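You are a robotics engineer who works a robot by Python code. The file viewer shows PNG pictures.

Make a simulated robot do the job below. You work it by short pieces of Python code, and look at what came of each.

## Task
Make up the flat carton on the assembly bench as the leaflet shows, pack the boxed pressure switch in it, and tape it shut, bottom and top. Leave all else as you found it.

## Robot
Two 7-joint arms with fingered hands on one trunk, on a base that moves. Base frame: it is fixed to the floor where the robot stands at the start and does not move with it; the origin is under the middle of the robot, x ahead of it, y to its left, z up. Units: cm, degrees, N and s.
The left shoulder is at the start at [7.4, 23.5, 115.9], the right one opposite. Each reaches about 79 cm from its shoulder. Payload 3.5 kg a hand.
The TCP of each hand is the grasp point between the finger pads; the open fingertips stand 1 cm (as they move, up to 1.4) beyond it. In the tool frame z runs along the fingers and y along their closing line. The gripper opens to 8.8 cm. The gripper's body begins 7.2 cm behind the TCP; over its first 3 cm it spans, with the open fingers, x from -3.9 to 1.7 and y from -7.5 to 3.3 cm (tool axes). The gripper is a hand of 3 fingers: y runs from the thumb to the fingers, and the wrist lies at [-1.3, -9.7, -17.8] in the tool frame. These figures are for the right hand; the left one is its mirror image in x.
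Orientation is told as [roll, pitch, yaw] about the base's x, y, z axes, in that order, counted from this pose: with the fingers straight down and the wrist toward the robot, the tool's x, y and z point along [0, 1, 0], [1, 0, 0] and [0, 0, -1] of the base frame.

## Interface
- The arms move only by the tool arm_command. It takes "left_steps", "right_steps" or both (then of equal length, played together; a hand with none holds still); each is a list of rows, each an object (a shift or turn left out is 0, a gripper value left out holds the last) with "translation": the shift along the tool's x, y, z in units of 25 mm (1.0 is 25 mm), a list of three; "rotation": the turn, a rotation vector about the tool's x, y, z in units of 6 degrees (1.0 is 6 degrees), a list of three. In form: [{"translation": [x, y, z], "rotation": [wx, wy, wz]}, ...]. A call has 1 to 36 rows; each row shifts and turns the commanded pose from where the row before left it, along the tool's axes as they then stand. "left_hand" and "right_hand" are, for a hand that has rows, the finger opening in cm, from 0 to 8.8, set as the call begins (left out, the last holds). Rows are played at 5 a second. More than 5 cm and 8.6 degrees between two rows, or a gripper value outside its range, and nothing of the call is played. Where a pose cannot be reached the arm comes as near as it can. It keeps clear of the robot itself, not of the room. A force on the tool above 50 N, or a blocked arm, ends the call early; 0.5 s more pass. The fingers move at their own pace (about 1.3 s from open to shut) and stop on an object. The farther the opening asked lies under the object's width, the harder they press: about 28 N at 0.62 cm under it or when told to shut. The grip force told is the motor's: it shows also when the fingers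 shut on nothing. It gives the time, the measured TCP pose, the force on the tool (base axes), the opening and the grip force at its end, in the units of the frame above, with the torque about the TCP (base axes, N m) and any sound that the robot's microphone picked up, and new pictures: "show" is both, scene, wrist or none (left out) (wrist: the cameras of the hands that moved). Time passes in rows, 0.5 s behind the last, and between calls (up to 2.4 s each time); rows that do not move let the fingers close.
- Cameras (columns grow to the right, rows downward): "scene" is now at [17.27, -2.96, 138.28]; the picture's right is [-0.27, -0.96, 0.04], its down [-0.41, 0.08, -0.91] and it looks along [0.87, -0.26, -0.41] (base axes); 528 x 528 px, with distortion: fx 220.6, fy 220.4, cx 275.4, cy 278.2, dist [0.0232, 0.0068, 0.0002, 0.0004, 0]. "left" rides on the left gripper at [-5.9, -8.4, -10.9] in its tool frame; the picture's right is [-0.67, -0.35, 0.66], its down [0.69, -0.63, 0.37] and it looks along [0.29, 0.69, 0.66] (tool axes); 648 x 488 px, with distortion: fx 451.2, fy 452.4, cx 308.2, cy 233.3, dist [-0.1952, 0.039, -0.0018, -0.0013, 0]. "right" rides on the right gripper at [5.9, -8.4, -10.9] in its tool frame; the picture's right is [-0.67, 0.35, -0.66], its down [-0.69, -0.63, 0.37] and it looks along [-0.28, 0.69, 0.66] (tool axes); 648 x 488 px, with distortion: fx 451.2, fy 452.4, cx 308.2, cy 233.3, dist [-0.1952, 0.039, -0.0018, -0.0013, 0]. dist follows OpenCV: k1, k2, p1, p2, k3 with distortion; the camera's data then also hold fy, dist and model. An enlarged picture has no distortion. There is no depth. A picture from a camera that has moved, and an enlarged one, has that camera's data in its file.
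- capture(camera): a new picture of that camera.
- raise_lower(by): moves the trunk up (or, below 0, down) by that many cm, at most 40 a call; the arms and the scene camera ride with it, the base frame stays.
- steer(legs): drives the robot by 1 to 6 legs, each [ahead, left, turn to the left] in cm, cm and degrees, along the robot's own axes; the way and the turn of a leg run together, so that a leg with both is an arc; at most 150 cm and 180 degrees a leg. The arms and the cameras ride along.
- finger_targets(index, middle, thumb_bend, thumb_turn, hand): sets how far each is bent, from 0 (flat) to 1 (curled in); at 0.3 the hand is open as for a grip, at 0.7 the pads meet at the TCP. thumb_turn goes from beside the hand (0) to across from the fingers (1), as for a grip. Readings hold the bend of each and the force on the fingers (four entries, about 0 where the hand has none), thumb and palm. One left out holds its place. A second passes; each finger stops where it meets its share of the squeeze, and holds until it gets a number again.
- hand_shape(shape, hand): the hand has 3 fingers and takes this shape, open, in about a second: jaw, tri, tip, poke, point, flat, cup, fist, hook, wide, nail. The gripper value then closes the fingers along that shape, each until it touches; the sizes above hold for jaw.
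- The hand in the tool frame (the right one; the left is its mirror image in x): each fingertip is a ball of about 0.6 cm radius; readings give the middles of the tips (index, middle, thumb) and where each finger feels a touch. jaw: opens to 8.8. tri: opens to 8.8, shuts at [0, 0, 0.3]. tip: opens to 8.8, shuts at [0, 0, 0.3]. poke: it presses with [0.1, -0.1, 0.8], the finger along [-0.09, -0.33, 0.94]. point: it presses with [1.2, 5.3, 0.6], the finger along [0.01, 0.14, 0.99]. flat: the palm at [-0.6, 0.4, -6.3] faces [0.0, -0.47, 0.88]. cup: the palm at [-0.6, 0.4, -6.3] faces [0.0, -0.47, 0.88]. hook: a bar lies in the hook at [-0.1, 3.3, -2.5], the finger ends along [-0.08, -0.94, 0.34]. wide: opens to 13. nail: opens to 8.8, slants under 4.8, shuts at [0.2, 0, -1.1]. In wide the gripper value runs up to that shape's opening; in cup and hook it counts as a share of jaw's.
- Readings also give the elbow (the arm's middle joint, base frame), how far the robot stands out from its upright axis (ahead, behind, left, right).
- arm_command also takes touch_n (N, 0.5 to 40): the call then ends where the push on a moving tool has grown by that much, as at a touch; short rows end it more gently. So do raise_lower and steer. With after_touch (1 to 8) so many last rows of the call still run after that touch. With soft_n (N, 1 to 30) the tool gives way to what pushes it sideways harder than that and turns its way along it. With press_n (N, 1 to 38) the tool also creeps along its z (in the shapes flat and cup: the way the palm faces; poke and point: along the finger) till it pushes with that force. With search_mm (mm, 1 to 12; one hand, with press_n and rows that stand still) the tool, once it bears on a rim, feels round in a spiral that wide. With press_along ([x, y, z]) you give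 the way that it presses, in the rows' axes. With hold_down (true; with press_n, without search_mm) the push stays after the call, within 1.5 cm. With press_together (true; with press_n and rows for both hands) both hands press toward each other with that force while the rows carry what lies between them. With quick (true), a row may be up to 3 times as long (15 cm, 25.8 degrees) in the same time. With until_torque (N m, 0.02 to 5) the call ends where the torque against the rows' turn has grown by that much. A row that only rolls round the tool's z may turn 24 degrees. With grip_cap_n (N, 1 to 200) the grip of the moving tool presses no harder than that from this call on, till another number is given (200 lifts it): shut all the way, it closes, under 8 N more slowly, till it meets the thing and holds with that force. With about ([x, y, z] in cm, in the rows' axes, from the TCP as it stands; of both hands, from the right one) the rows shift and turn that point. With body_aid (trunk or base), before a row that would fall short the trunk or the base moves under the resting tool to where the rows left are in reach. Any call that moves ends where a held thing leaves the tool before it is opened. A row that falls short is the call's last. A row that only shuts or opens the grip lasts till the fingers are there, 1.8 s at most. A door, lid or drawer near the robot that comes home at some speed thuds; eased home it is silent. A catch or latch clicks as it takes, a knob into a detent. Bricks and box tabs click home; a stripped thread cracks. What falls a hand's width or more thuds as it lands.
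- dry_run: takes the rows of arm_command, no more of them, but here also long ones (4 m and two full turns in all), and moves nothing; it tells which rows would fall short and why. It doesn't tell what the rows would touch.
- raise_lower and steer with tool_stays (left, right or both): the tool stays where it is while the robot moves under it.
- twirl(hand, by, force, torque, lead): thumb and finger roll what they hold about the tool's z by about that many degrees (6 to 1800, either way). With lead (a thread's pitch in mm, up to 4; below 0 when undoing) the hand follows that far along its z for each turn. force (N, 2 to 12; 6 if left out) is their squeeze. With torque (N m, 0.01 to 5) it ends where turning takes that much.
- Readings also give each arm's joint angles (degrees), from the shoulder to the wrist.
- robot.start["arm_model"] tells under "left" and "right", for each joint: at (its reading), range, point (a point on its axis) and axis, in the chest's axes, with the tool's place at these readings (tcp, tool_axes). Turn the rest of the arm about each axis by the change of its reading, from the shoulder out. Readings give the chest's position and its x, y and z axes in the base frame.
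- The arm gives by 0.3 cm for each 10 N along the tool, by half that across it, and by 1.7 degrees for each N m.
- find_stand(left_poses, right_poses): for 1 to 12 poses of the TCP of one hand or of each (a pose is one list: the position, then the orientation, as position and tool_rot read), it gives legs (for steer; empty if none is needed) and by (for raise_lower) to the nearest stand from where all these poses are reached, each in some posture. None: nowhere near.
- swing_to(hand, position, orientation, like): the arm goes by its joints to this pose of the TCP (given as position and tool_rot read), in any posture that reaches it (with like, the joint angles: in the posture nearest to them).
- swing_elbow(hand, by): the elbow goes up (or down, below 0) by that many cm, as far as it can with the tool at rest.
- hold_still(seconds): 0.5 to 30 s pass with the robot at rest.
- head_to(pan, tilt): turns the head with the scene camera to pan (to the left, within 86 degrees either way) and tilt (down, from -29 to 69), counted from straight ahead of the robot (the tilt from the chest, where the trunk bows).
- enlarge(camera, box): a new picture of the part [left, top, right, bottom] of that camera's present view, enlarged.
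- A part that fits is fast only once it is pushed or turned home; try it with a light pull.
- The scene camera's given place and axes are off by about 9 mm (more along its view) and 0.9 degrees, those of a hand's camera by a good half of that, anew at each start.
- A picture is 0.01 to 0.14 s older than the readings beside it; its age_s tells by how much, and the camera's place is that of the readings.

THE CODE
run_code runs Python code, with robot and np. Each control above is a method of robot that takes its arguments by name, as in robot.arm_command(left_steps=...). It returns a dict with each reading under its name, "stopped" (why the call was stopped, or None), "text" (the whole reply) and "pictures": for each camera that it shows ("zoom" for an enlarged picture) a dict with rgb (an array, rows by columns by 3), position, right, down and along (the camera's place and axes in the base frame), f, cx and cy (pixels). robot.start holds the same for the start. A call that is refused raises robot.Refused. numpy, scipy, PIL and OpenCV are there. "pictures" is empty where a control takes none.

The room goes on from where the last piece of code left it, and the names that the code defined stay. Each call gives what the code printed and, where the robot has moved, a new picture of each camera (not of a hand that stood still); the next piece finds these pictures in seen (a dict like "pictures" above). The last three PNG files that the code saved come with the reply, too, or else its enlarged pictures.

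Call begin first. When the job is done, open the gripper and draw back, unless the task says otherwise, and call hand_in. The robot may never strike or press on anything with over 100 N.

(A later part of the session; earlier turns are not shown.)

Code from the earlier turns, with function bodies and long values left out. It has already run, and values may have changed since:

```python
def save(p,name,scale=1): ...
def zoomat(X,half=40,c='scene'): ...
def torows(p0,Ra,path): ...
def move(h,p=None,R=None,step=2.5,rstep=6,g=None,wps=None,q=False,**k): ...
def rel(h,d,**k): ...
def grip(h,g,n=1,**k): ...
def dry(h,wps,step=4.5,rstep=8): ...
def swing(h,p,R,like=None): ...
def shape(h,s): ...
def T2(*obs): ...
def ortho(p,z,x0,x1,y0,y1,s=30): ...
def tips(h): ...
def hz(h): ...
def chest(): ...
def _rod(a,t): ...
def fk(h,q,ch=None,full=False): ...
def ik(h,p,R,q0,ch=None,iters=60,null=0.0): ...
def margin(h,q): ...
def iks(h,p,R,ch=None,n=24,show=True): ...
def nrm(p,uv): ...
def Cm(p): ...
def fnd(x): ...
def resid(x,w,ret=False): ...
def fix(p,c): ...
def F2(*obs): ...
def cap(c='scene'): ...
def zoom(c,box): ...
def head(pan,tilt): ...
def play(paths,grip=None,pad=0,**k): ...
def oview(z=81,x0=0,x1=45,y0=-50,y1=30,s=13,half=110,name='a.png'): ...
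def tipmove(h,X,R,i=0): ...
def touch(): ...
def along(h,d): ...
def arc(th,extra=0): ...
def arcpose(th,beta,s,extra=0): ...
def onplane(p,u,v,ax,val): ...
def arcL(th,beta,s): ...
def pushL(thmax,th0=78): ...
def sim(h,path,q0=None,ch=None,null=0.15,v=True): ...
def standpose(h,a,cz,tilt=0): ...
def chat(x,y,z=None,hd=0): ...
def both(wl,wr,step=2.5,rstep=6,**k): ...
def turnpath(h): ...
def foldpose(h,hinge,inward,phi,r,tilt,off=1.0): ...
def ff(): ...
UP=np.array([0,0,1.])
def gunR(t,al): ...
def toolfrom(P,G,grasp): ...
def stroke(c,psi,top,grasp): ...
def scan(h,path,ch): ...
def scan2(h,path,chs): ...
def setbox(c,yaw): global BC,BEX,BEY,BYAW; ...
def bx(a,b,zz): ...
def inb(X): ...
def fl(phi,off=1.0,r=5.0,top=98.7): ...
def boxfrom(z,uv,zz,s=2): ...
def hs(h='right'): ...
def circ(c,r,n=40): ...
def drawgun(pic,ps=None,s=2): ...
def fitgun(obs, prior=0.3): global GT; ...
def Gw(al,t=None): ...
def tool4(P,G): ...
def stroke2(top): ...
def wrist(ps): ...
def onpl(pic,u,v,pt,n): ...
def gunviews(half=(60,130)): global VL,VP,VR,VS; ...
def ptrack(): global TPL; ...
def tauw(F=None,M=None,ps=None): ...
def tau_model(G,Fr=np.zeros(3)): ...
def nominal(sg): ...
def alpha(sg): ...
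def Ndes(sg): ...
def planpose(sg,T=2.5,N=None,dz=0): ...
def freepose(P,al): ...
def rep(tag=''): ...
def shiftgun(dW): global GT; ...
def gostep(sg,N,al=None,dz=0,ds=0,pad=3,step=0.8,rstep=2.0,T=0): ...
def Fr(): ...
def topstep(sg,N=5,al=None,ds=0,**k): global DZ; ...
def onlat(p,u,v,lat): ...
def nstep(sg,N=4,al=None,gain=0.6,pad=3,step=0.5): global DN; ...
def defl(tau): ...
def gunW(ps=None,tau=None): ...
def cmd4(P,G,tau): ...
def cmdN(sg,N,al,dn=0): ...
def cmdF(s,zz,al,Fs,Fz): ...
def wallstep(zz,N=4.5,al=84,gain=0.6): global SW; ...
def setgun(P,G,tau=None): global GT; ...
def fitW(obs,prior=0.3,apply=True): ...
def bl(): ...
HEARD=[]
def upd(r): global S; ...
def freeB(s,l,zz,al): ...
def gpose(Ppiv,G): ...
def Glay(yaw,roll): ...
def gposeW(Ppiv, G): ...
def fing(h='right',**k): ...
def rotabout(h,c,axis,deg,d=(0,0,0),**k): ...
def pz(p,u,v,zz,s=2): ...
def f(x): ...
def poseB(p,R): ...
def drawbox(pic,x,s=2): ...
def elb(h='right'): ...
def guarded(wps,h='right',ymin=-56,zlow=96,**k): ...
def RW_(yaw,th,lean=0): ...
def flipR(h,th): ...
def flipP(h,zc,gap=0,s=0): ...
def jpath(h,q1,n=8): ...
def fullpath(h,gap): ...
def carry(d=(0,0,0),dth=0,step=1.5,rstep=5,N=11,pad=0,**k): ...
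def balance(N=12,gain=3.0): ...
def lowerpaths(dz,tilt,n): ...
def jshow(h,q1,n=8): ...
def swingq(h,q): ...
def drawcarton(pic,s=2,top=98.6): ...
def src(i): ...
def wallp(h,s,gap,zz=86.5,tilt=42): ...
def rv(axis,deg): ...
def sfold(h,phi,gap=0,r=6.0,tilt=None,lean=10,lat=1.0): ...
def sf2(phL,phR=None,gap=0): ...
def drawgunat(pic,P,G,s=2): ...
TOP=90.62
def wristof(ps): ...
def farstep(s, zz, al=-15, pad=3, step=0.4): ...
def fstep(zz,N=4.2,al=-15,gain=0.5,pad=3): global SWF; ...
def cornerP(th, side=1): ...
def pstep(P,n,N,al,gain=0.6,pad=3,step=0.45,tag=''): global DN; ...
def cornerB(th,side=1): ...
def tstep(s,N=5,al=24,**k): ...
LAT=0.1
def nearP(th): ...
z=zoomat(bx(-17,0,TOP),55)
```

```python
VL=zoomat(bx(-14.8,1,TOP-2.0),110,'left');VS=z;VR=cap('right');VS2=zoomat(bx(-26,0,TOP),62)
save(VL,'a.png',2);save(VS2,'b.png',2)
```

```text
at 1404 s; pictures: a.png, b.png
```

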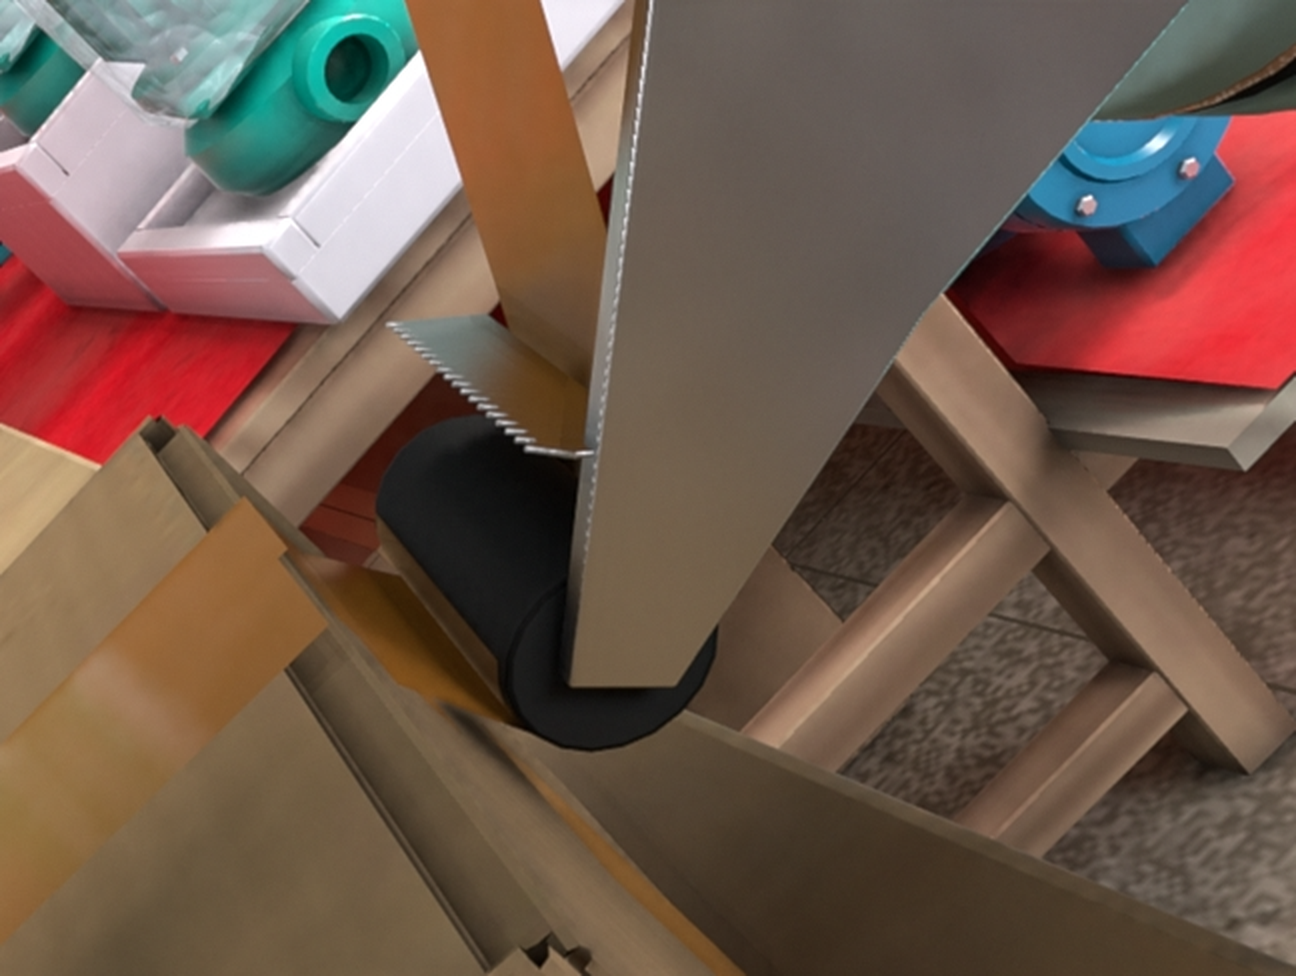

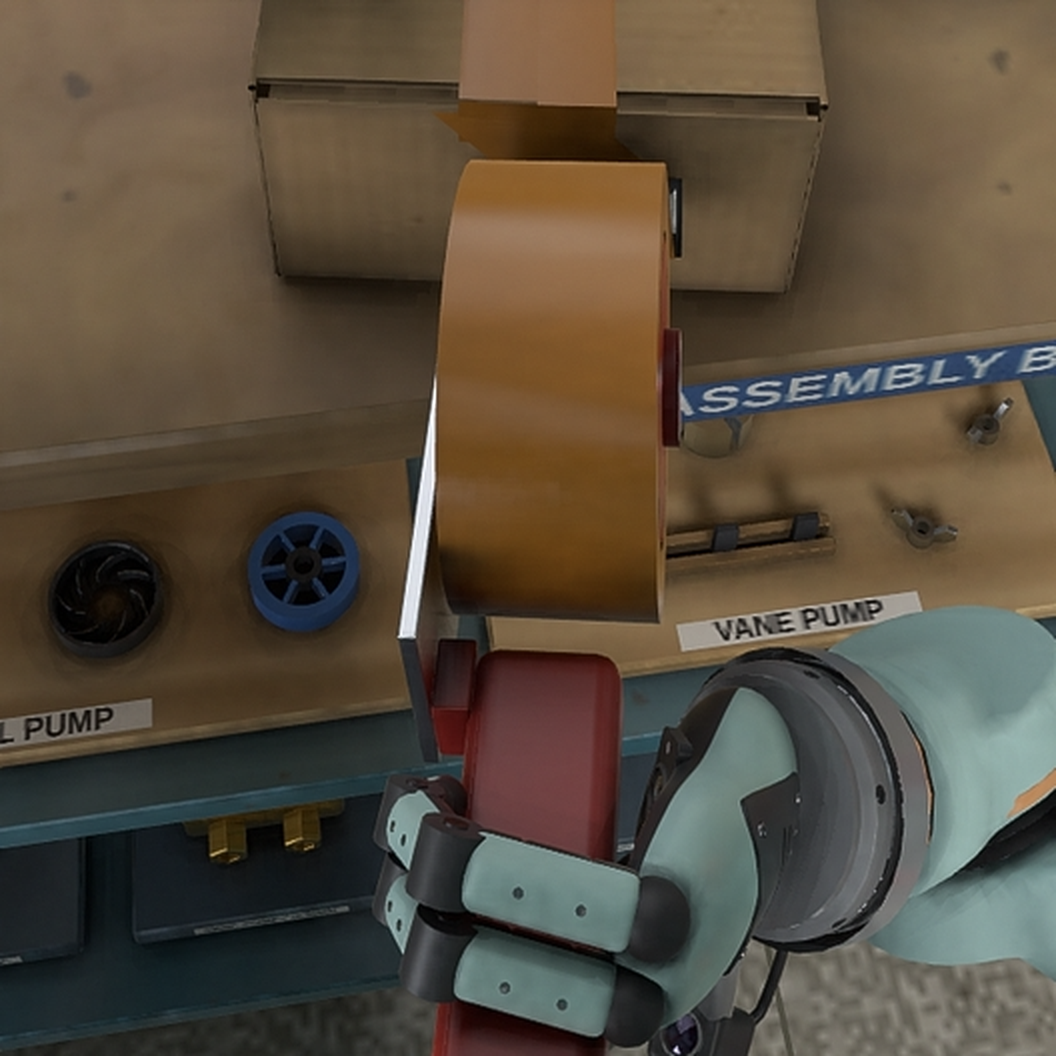

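```python
P,G=fitW([(VS2,dict(hub=(681,387),roller=(680,217),pB=(399,638),plateo=(425,763)),2),(VL,dict(btip=(388,323),btipL=(527,450),p0=(570,686),p1=(675,685)),2)],prior=0.1);rep('fit')
rel('right',-0.5*BEX,pad=1,q=True)
LAT=0.05
move('right',*cmdF(-14.1,TOP-1.3,90,0,0),step=0.7,rstep=2,q=True,pad=3);rep()
VL=zoomat(bx(-14.8,1,TOP-1.5),110,'left');VS=zoomat(bx(-24,0,TOP),62)
save(drawgun(VL),'a.png');save(drawgun(VS),'b.png')
```

```text
res mm [-0.1 -0.4  0.1  0.1  0.1  0.6 -0.2 -0.5  0.1  0.4  0.5  0.3 -0.4 -0.2 -0.  -0.6] rot [ 4.5  3.  -7.5] P [-14.1   -1.73  87.3 ] w axis [-0.05 -0.99  0.08]
fit P [-14.1   -1.73  87.28] al 82.4 F(s,l,z) [-0.3  0.1  0.4] tau -0.44 L [ 0.1  0.6 14.3] ff [32.5, 9.9, 0.0, 0.1, 31.1, 44.5] 
 P [-14.11   0.07  89.46] al 90.1 F(s,l,z) [-0.2  0.4  0. ] tau -0.38 L [-0.9 -0.2 15.1] ff [32.6, 9.8, 0.0, 0.0, 30.9, 44.1]
at 1406 s; pictures: scene, right, a.png, b.png
```

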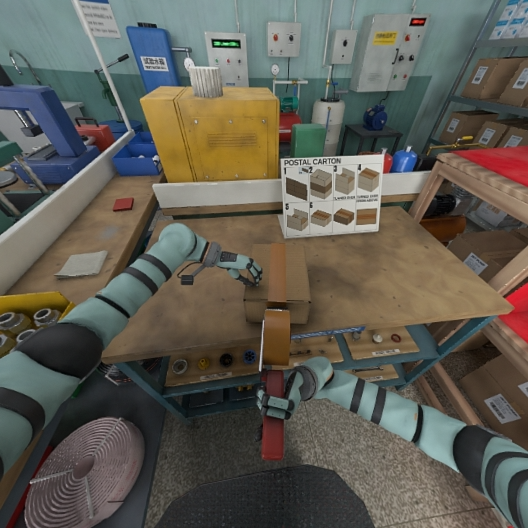

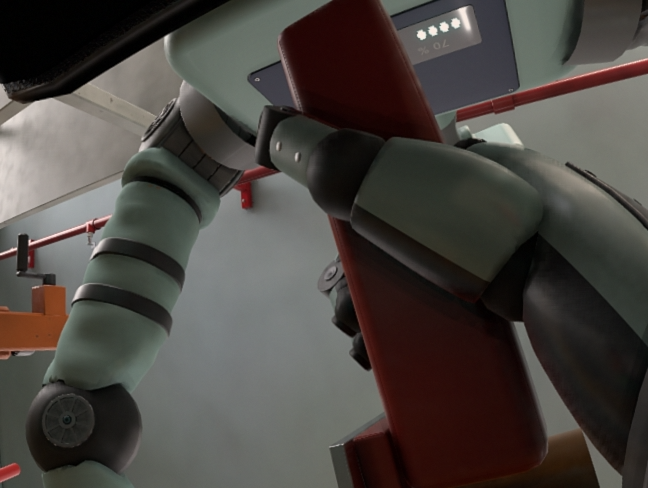

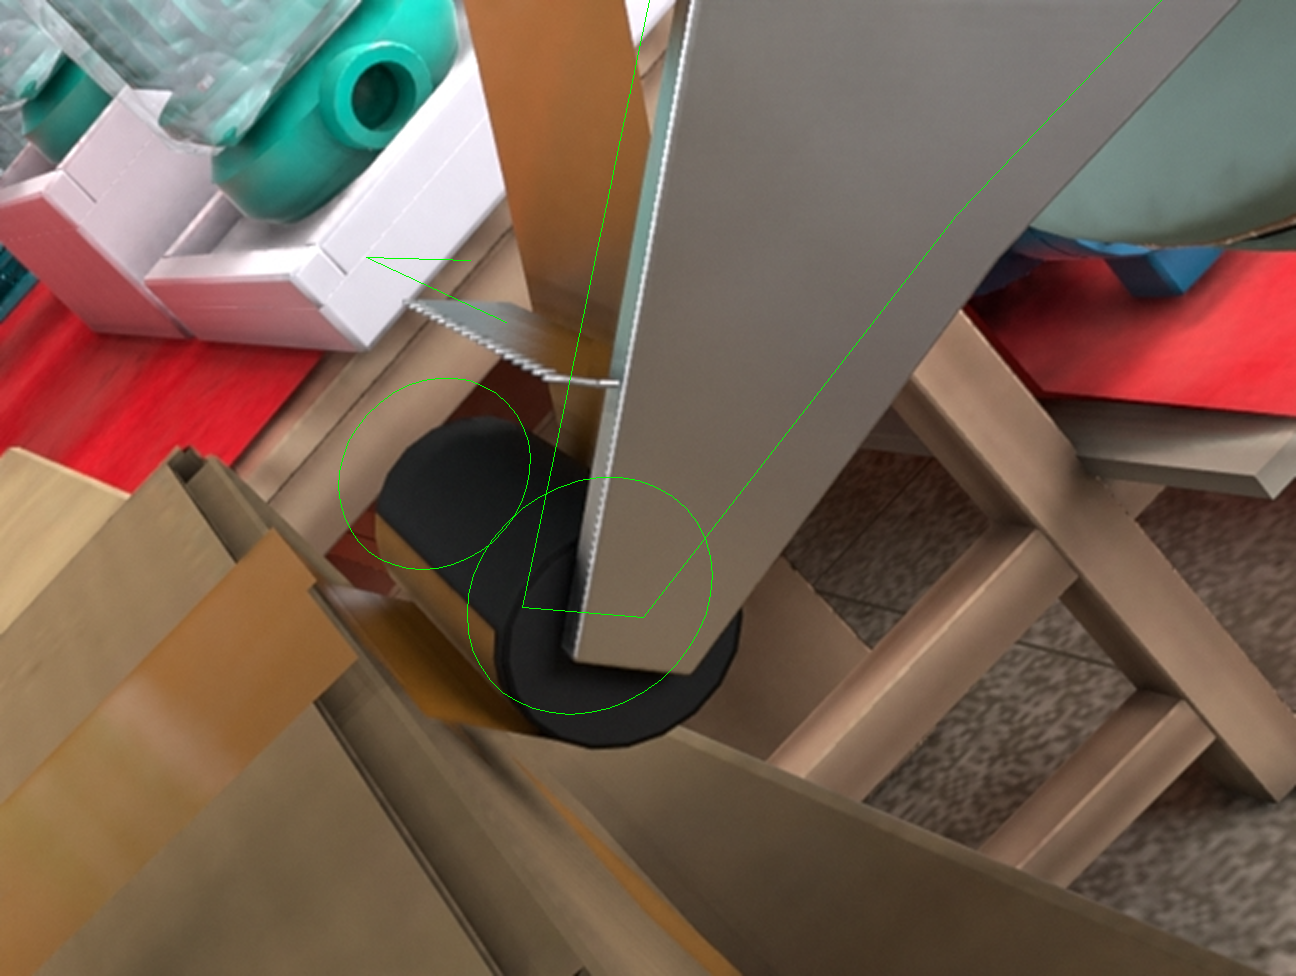

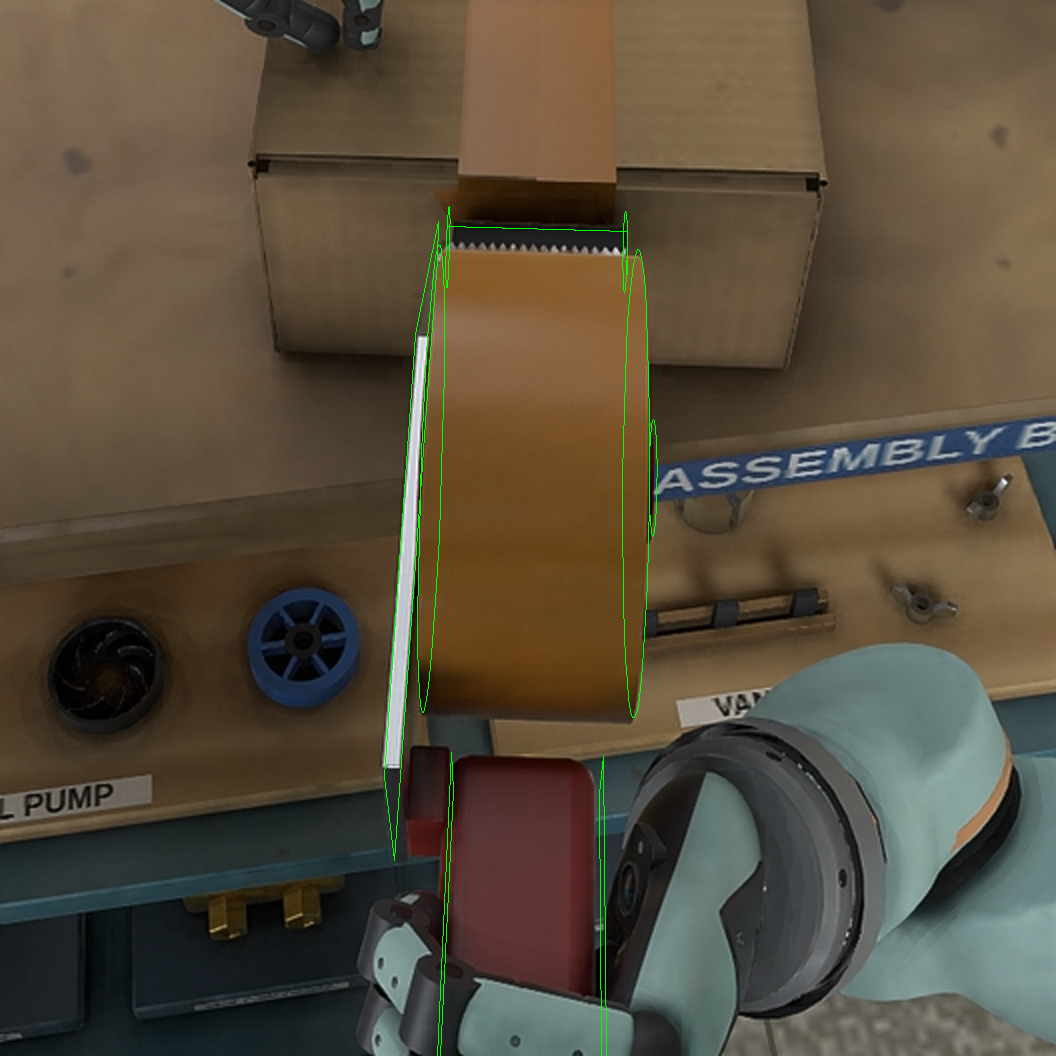

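```python
P,G=fitW([(VS,dict(hub=(652,481),pB=(385,768),btip=(625,250),btipL=(450,245)),2),(VL,dict(btip=(405,301),btipL=(548,377),p0=(574,660),p1=(692,672)),2)],prior=0.3);rep('fit')
SW=-13.75
def wstep(zz,N=4.6,al=91,gain=0.8,pad=2):
    global SW
    move('right',*cmdF(SW,zz,al,-N,0),step=0.5,rstep=1.8,q=True,pad=pad);rep((round(zz,2),round(SW,2)))
    SW+=np.clip(gain*0.06*(N+Fr()[0]),-0.3,0.22)
for i in range(6):
    wstep(TOP-1.5)
    if Fr()[0]<-3.8: break
VL=zoomat(bx(-14.8,1,TOP-1.5),110,'left');save(drawgun(VL),'a.png')
save(drawgun(zoomat(bx(-13,0,TOP-2),35)),'b.png')
```

```text
res mm [-0.   0.1 -0.2  0.2  0.7 -0.9 -0.1 -1.1  0.5  0.5  0.6  0.5  0.1 -0.4  0.4 -0.7] rot [-0.3  0.4 -2.1] P [-14.17   0.02  88.63] w axis [-0.01 -1.   -0.  ]
fit P [-14.17   0.02  88.64] al 88.1 F(s,l,z) [-0.2  0.4  0. ] tau -0.37 L [-0.9 -0.2 15.1] ff [32.6, 9.8, 0.0, 0.0, 30.9, 44.1] 
(89.12, -13.75) P [-13.89   0.1   89.15] al 91.5 F(s,l,z) [-0.   0.3 -0.2] tau -0.42 L [-1.1 -1.1 14.8] ff [31.8, 10.1, 0.0, 0.0, 30.1, 44.9] 
(89.12, np.float64(-13.53)) P [-13.53  -0.08  89.45] al 92.1 F(s,l,z) [-4.4 -0.   0.7] tau -0.39 L [ 0.1 -1.1 13.9] ff [33.7, 9.6, 0.0, 0.0, 31.2, 44.7]
at 1409 s; pictures: scene, right, a.png, b.png
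```

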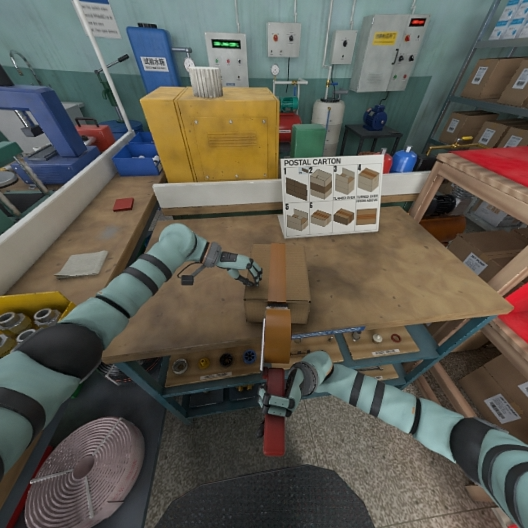

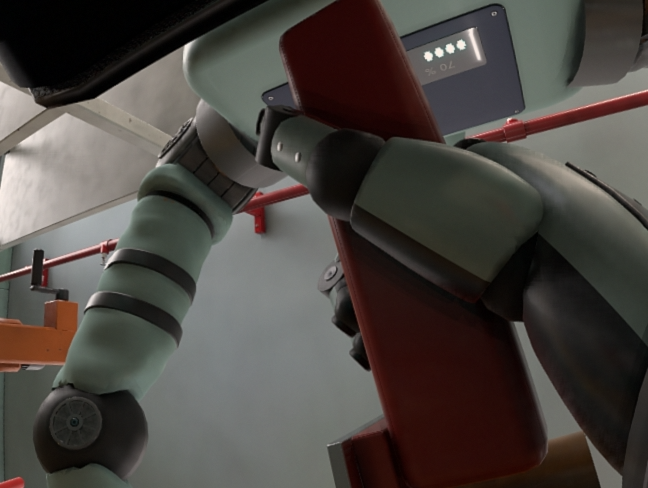

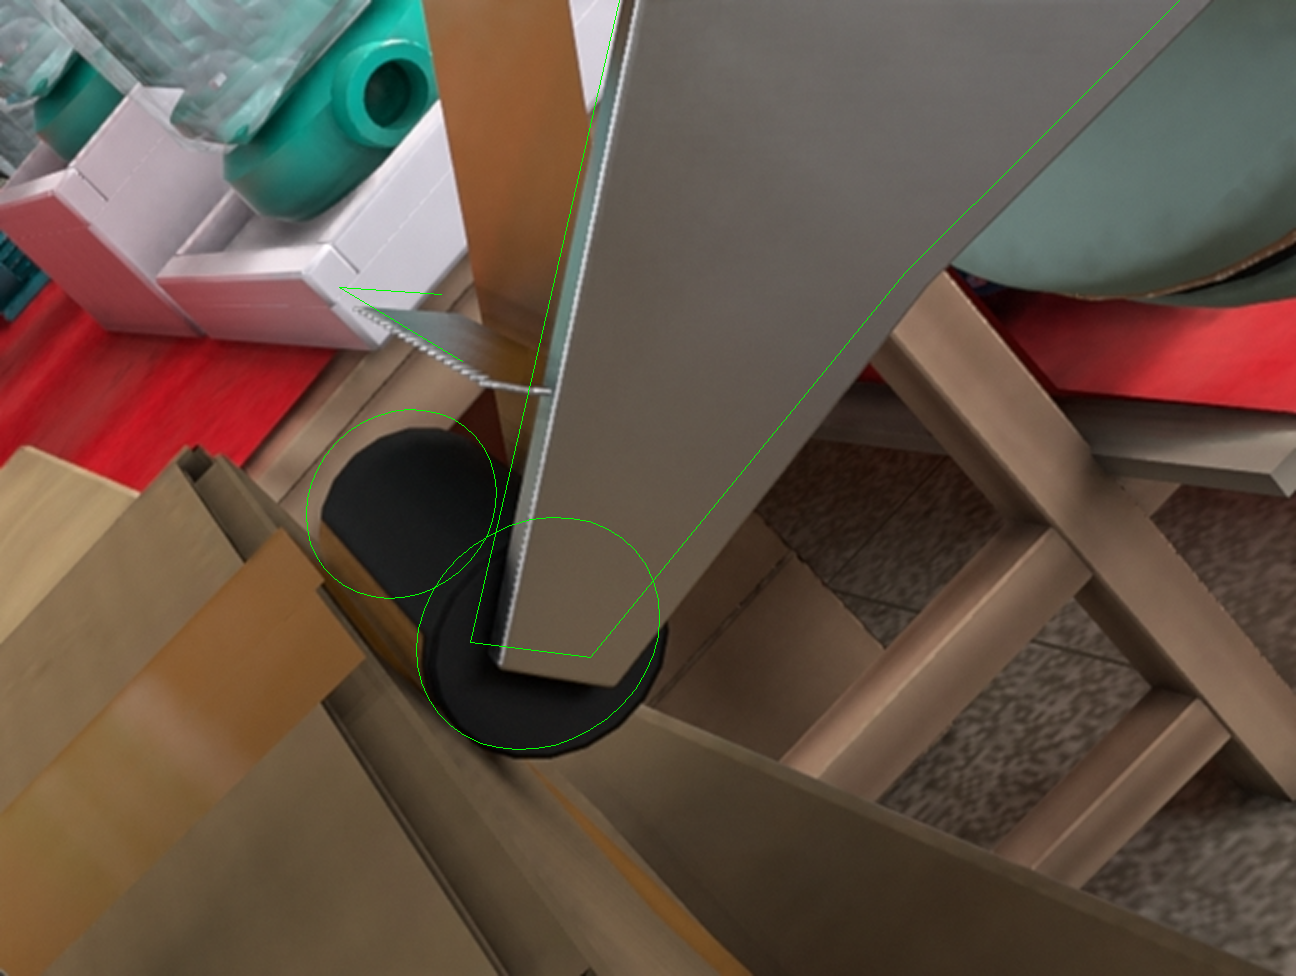

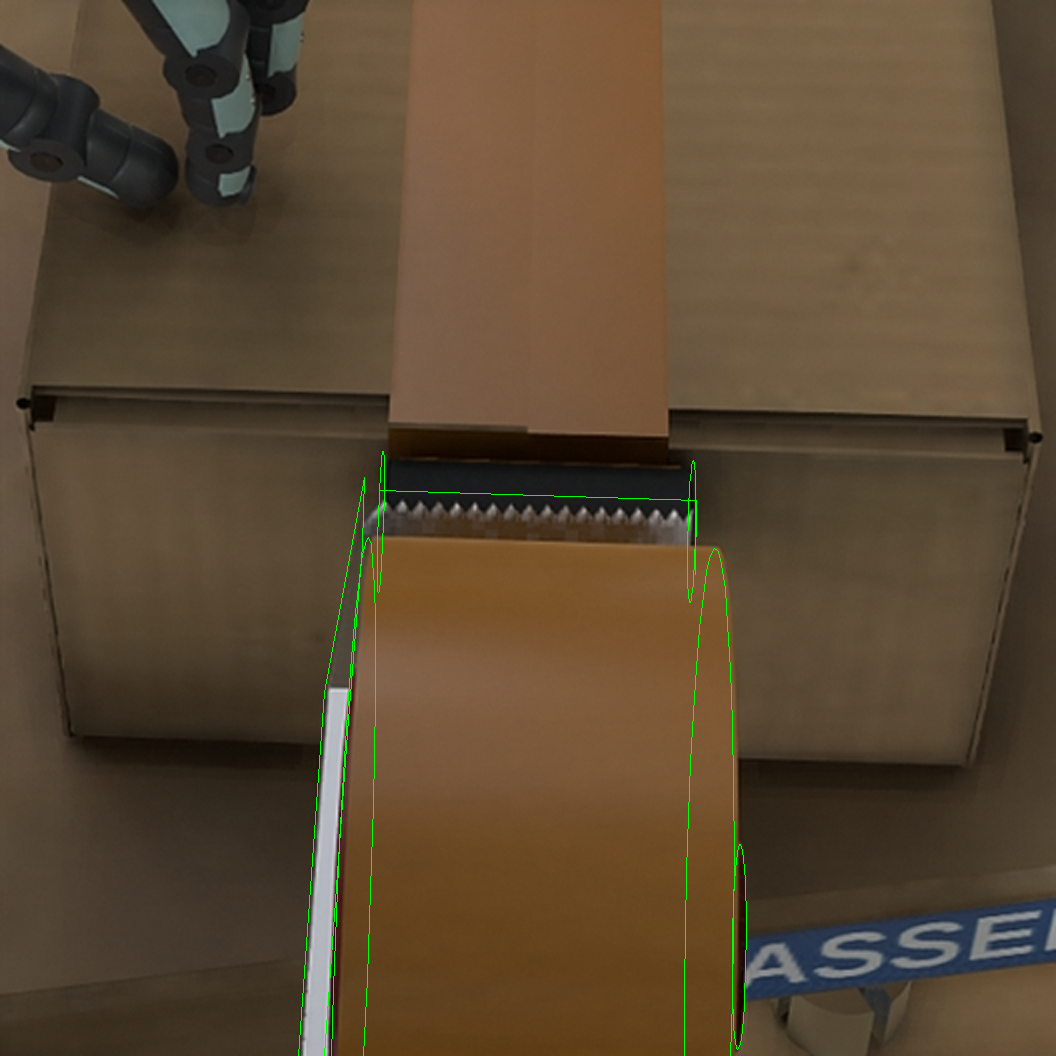

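```python
shiftgun(-0.3*UP+0.12*BEY);LAT=0.05
n0=len(HEARD)
for dz in [2.1,2.8,3.5,4.2,4.9,5.5]:
    wstep(TOP-dz,N=4.8)
    if len(HEARD)-n0>=2 and dz>=5.4: break
VL=zoomat(bx(-14.8,1,TOP-4),110,'left');save(drawgun(VL),'a.png')
save(drawgun(zoomat(bx(-13,0,TOP-3),35)),'b.png')
```

```text
(88.52, np.float64(-13.52)) P [-13.51  -0.06  89.01] al 91.7 F(s,l,z) [-5.7  0.5  0.9] tau -0.39 L [-0.   0.3 14.2] ff [33.6, 10.2, 0.0, 0.1, 30.2, 44.4] 
HEARD rip
(87.82, np.float64(-13.56)) P [-13.54   0.08  87.7 ] al 90.9 F(s,l,z) [-4.9 -0.   0.1] tau -0.50 L [ 0.3  0.2 16.3] ff [33.5, 10.0, 0.1, 0.1, 30.4, 44.3] 
(87.12, np.float64(-13.56)) P [-13.46  -0.04  87.77] al 92.7 F(s,l,z) [-5.1  0.2  1.2] tau -0.35 L [ 0.8  0.1 15.7] ff [33.4, 9.8, 0.0, 0.1, 30.4, 43.6] 
(86.42, np.float64(-13.58)) P [-13.54   0.18  86.58] al 91.5 F(s,l,z) [-2.2 -0.2 -0.1] tau -0.43 L [ 1.4 -0.  15.7] ff [33.3, 10.2, 0.1, 0.0, 30.2, 44.0] 
HEARD rip
(85.72, np.float64(-13.45)) P [-13.47   0.21  85.93] al 91.7 F(s,l,z) [-5.1  0.1  0.4] tau -0.42 L [ 1.2 -0.  14.9] ff [34.7, 9.4, 0.0, 0.1, 31.1, 43.8] 
HEARD snap, rip
(85.12, np.float64(-13.47)) P [-13.43  -0.09  85.1 ] al 91.1 F(s,l,z) [-5.3  0.3  0.6] tau -0.47 L [ 1.   0.7 14.8] ff [33.4, 10.0, 0.0, 0.1, 29.7, 43.0]
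at 1415 s; pictures: scene, right, a.png, b.png
```

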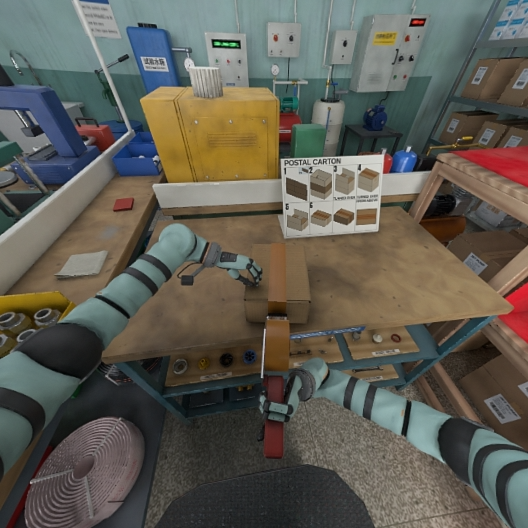

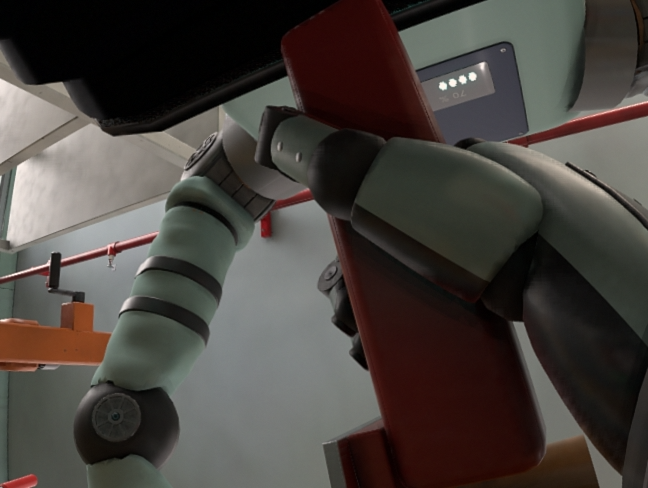

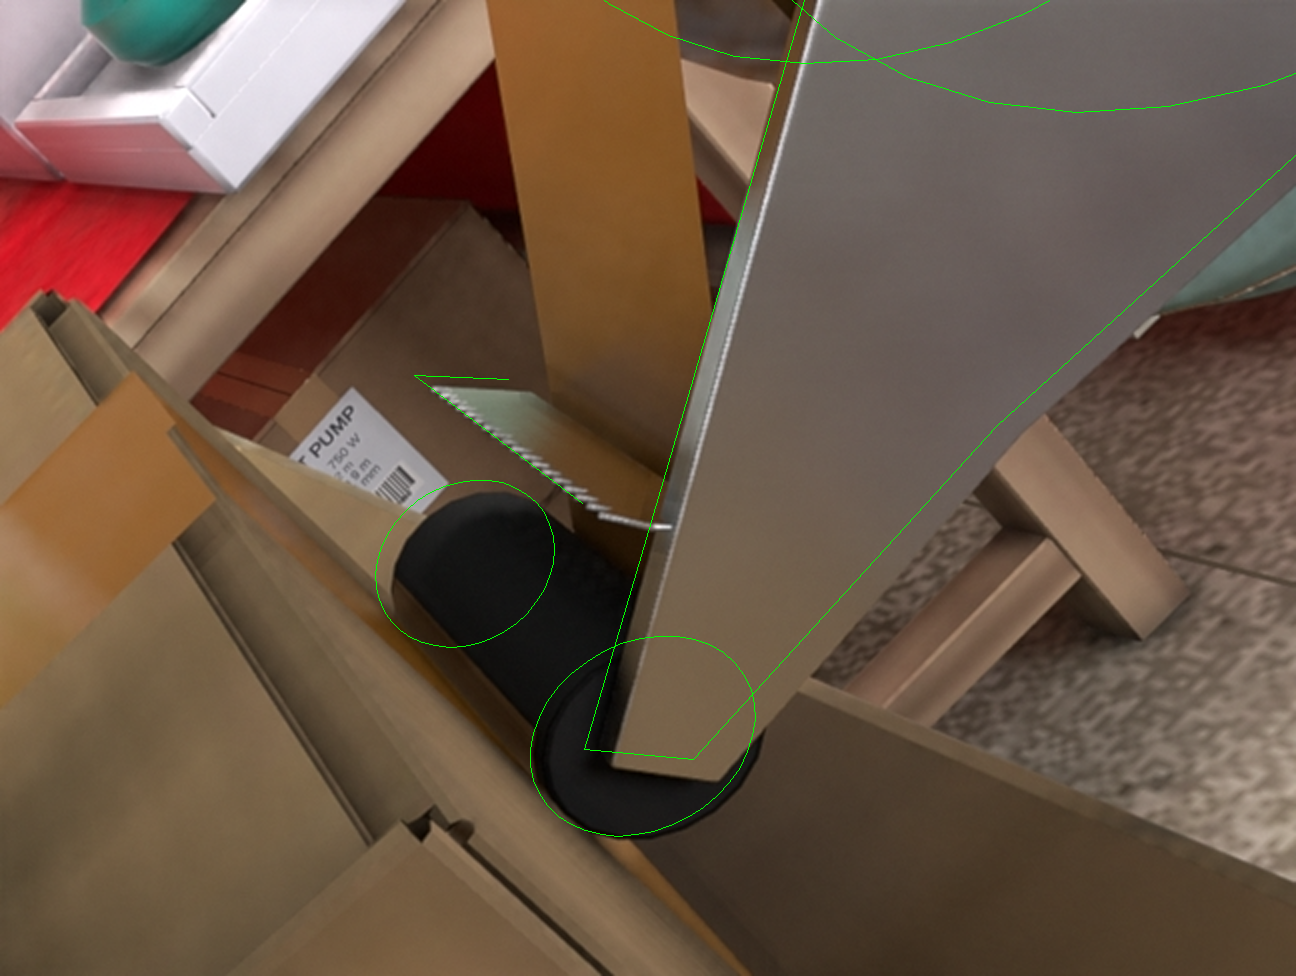

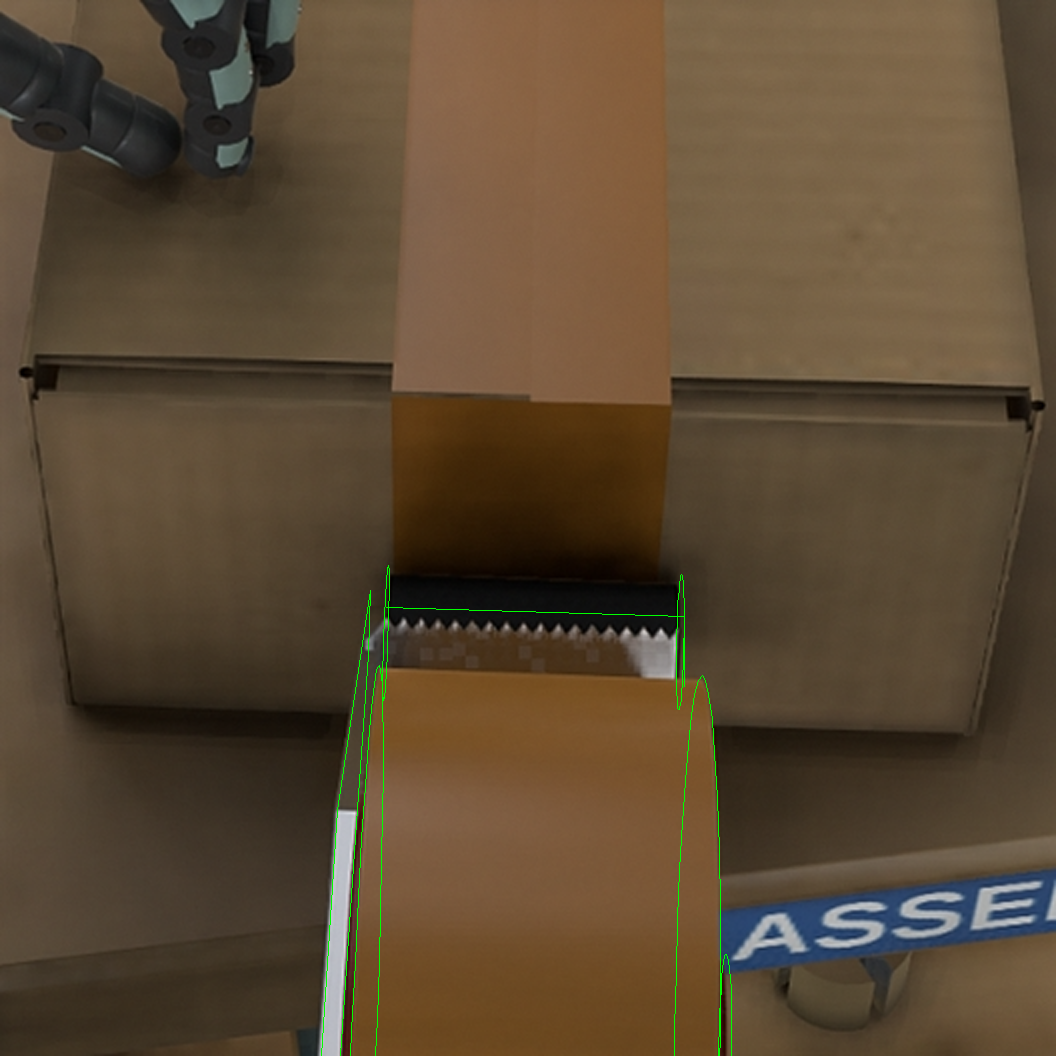

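```python
shiftgun(-0.2*UP)
move('right',*cmdF(-14.6,TOP-5.7,88,0,0),step=0.5,rstep=2,q=True,pad=3);rep()
VL=zoomat(bx(-14.0,1,TOP-5),90,'left');save(VL,'a.png',2)
save(zoomat(bx(-13,0,TOP-4),30),'b.png',2)
```

```text
P [-14.45   0.14  85.09] al 88.4 F(s,l,z) [-0.1  0.2  0.5] tau -0.41 L [ 1.5  1.3 15.5] ff [32.7, 10.2, 0.0, 0.0, 29.8, 42.9]
at 1416 s; pictures: scene, right, a.png, b.png
```

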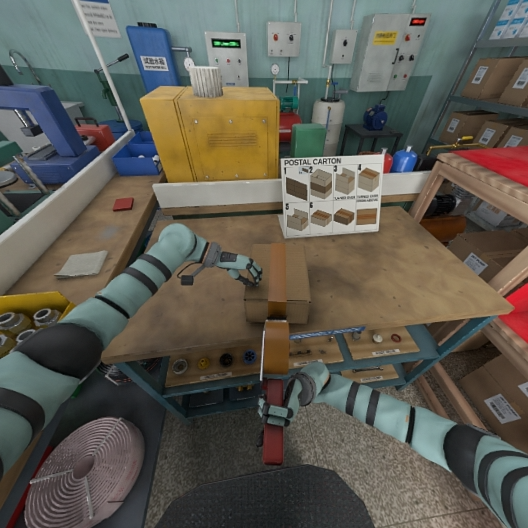

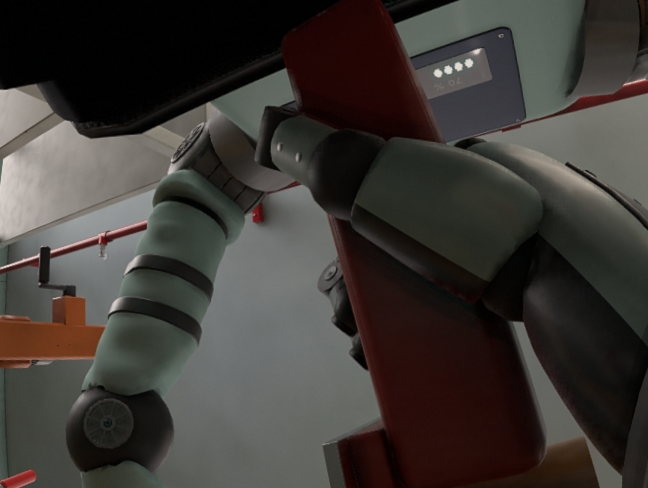

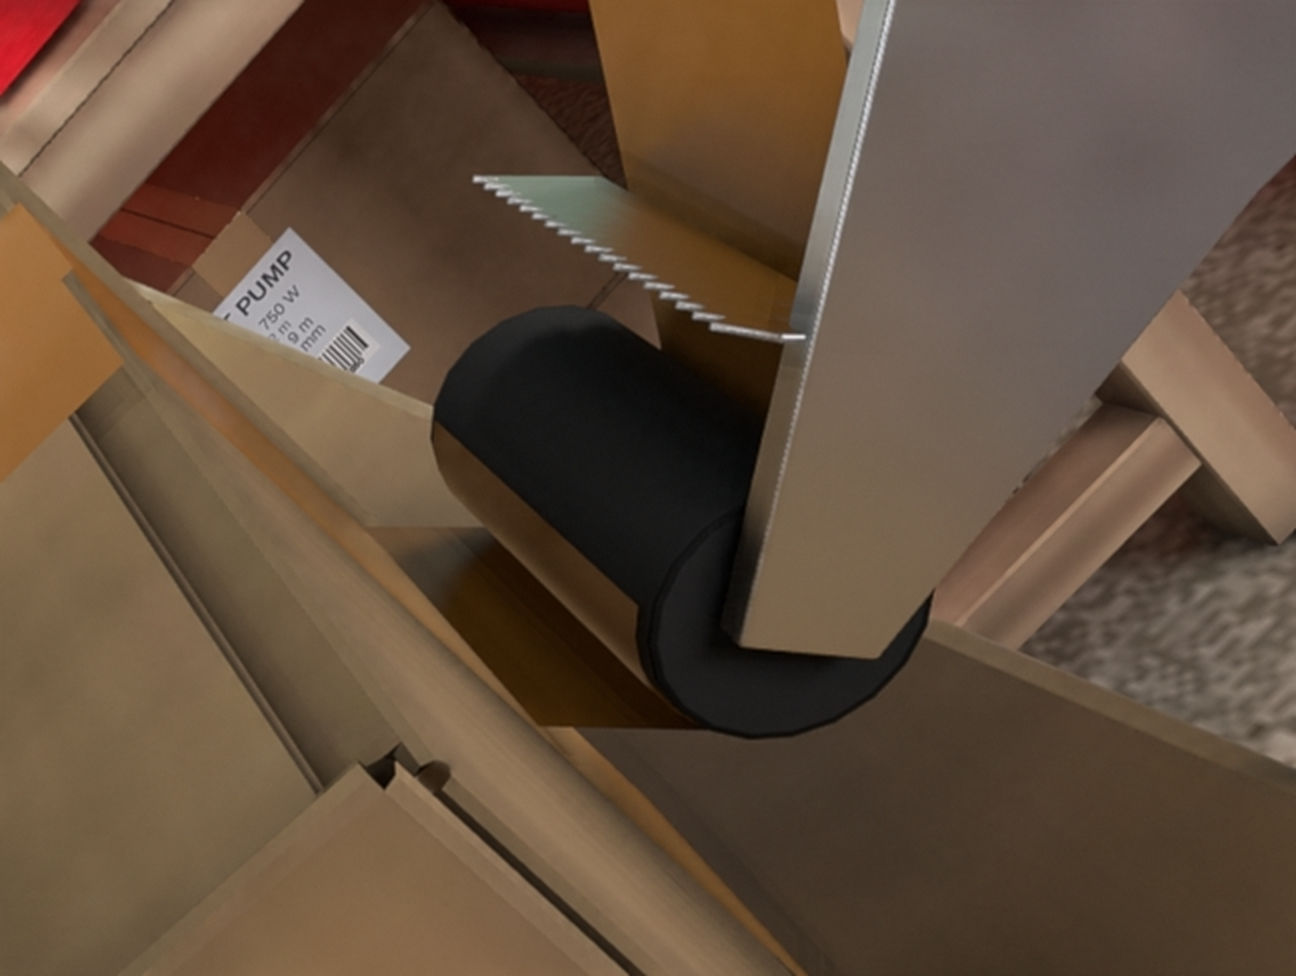

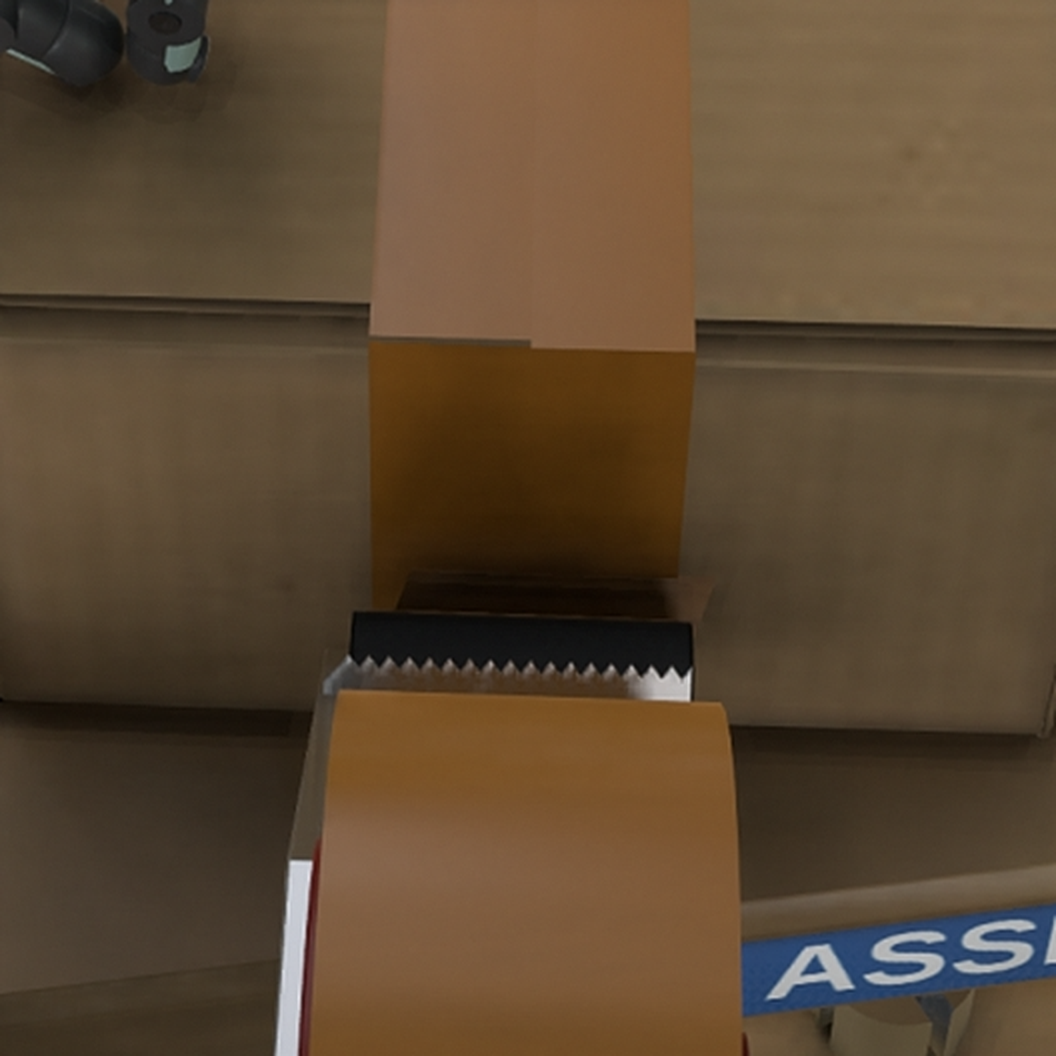

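```python
move('right',wps=[cmdF(-14.8,TOP-6.1,al,0,0) for al in [80,72,64,56,48]],step=1.2,rstep=3,q=True,pad=3);rep();print('blade',bl())
VS=zoomat(bx(-16,0,TOP),62);VL=zoomat(bx(-14.5,1,TOP-4),110,'left')
save(drawgun(VS),'b.png');save(drawgun(VL),'a.png')
```

```text
P [-14.66   0.17  84.65] al 48.4 F(s,l,z) [ 0.6 -0.1  0.5] tau -0.35 L [ 0.7  1.5 15.4] ff [35.9, 3.4, 0.1, 0.0, 34.0, 30.6] 
blade [-13.81   0.18  87.38]
at 1420 s; pictures: scene, right, b.png, a.png
```

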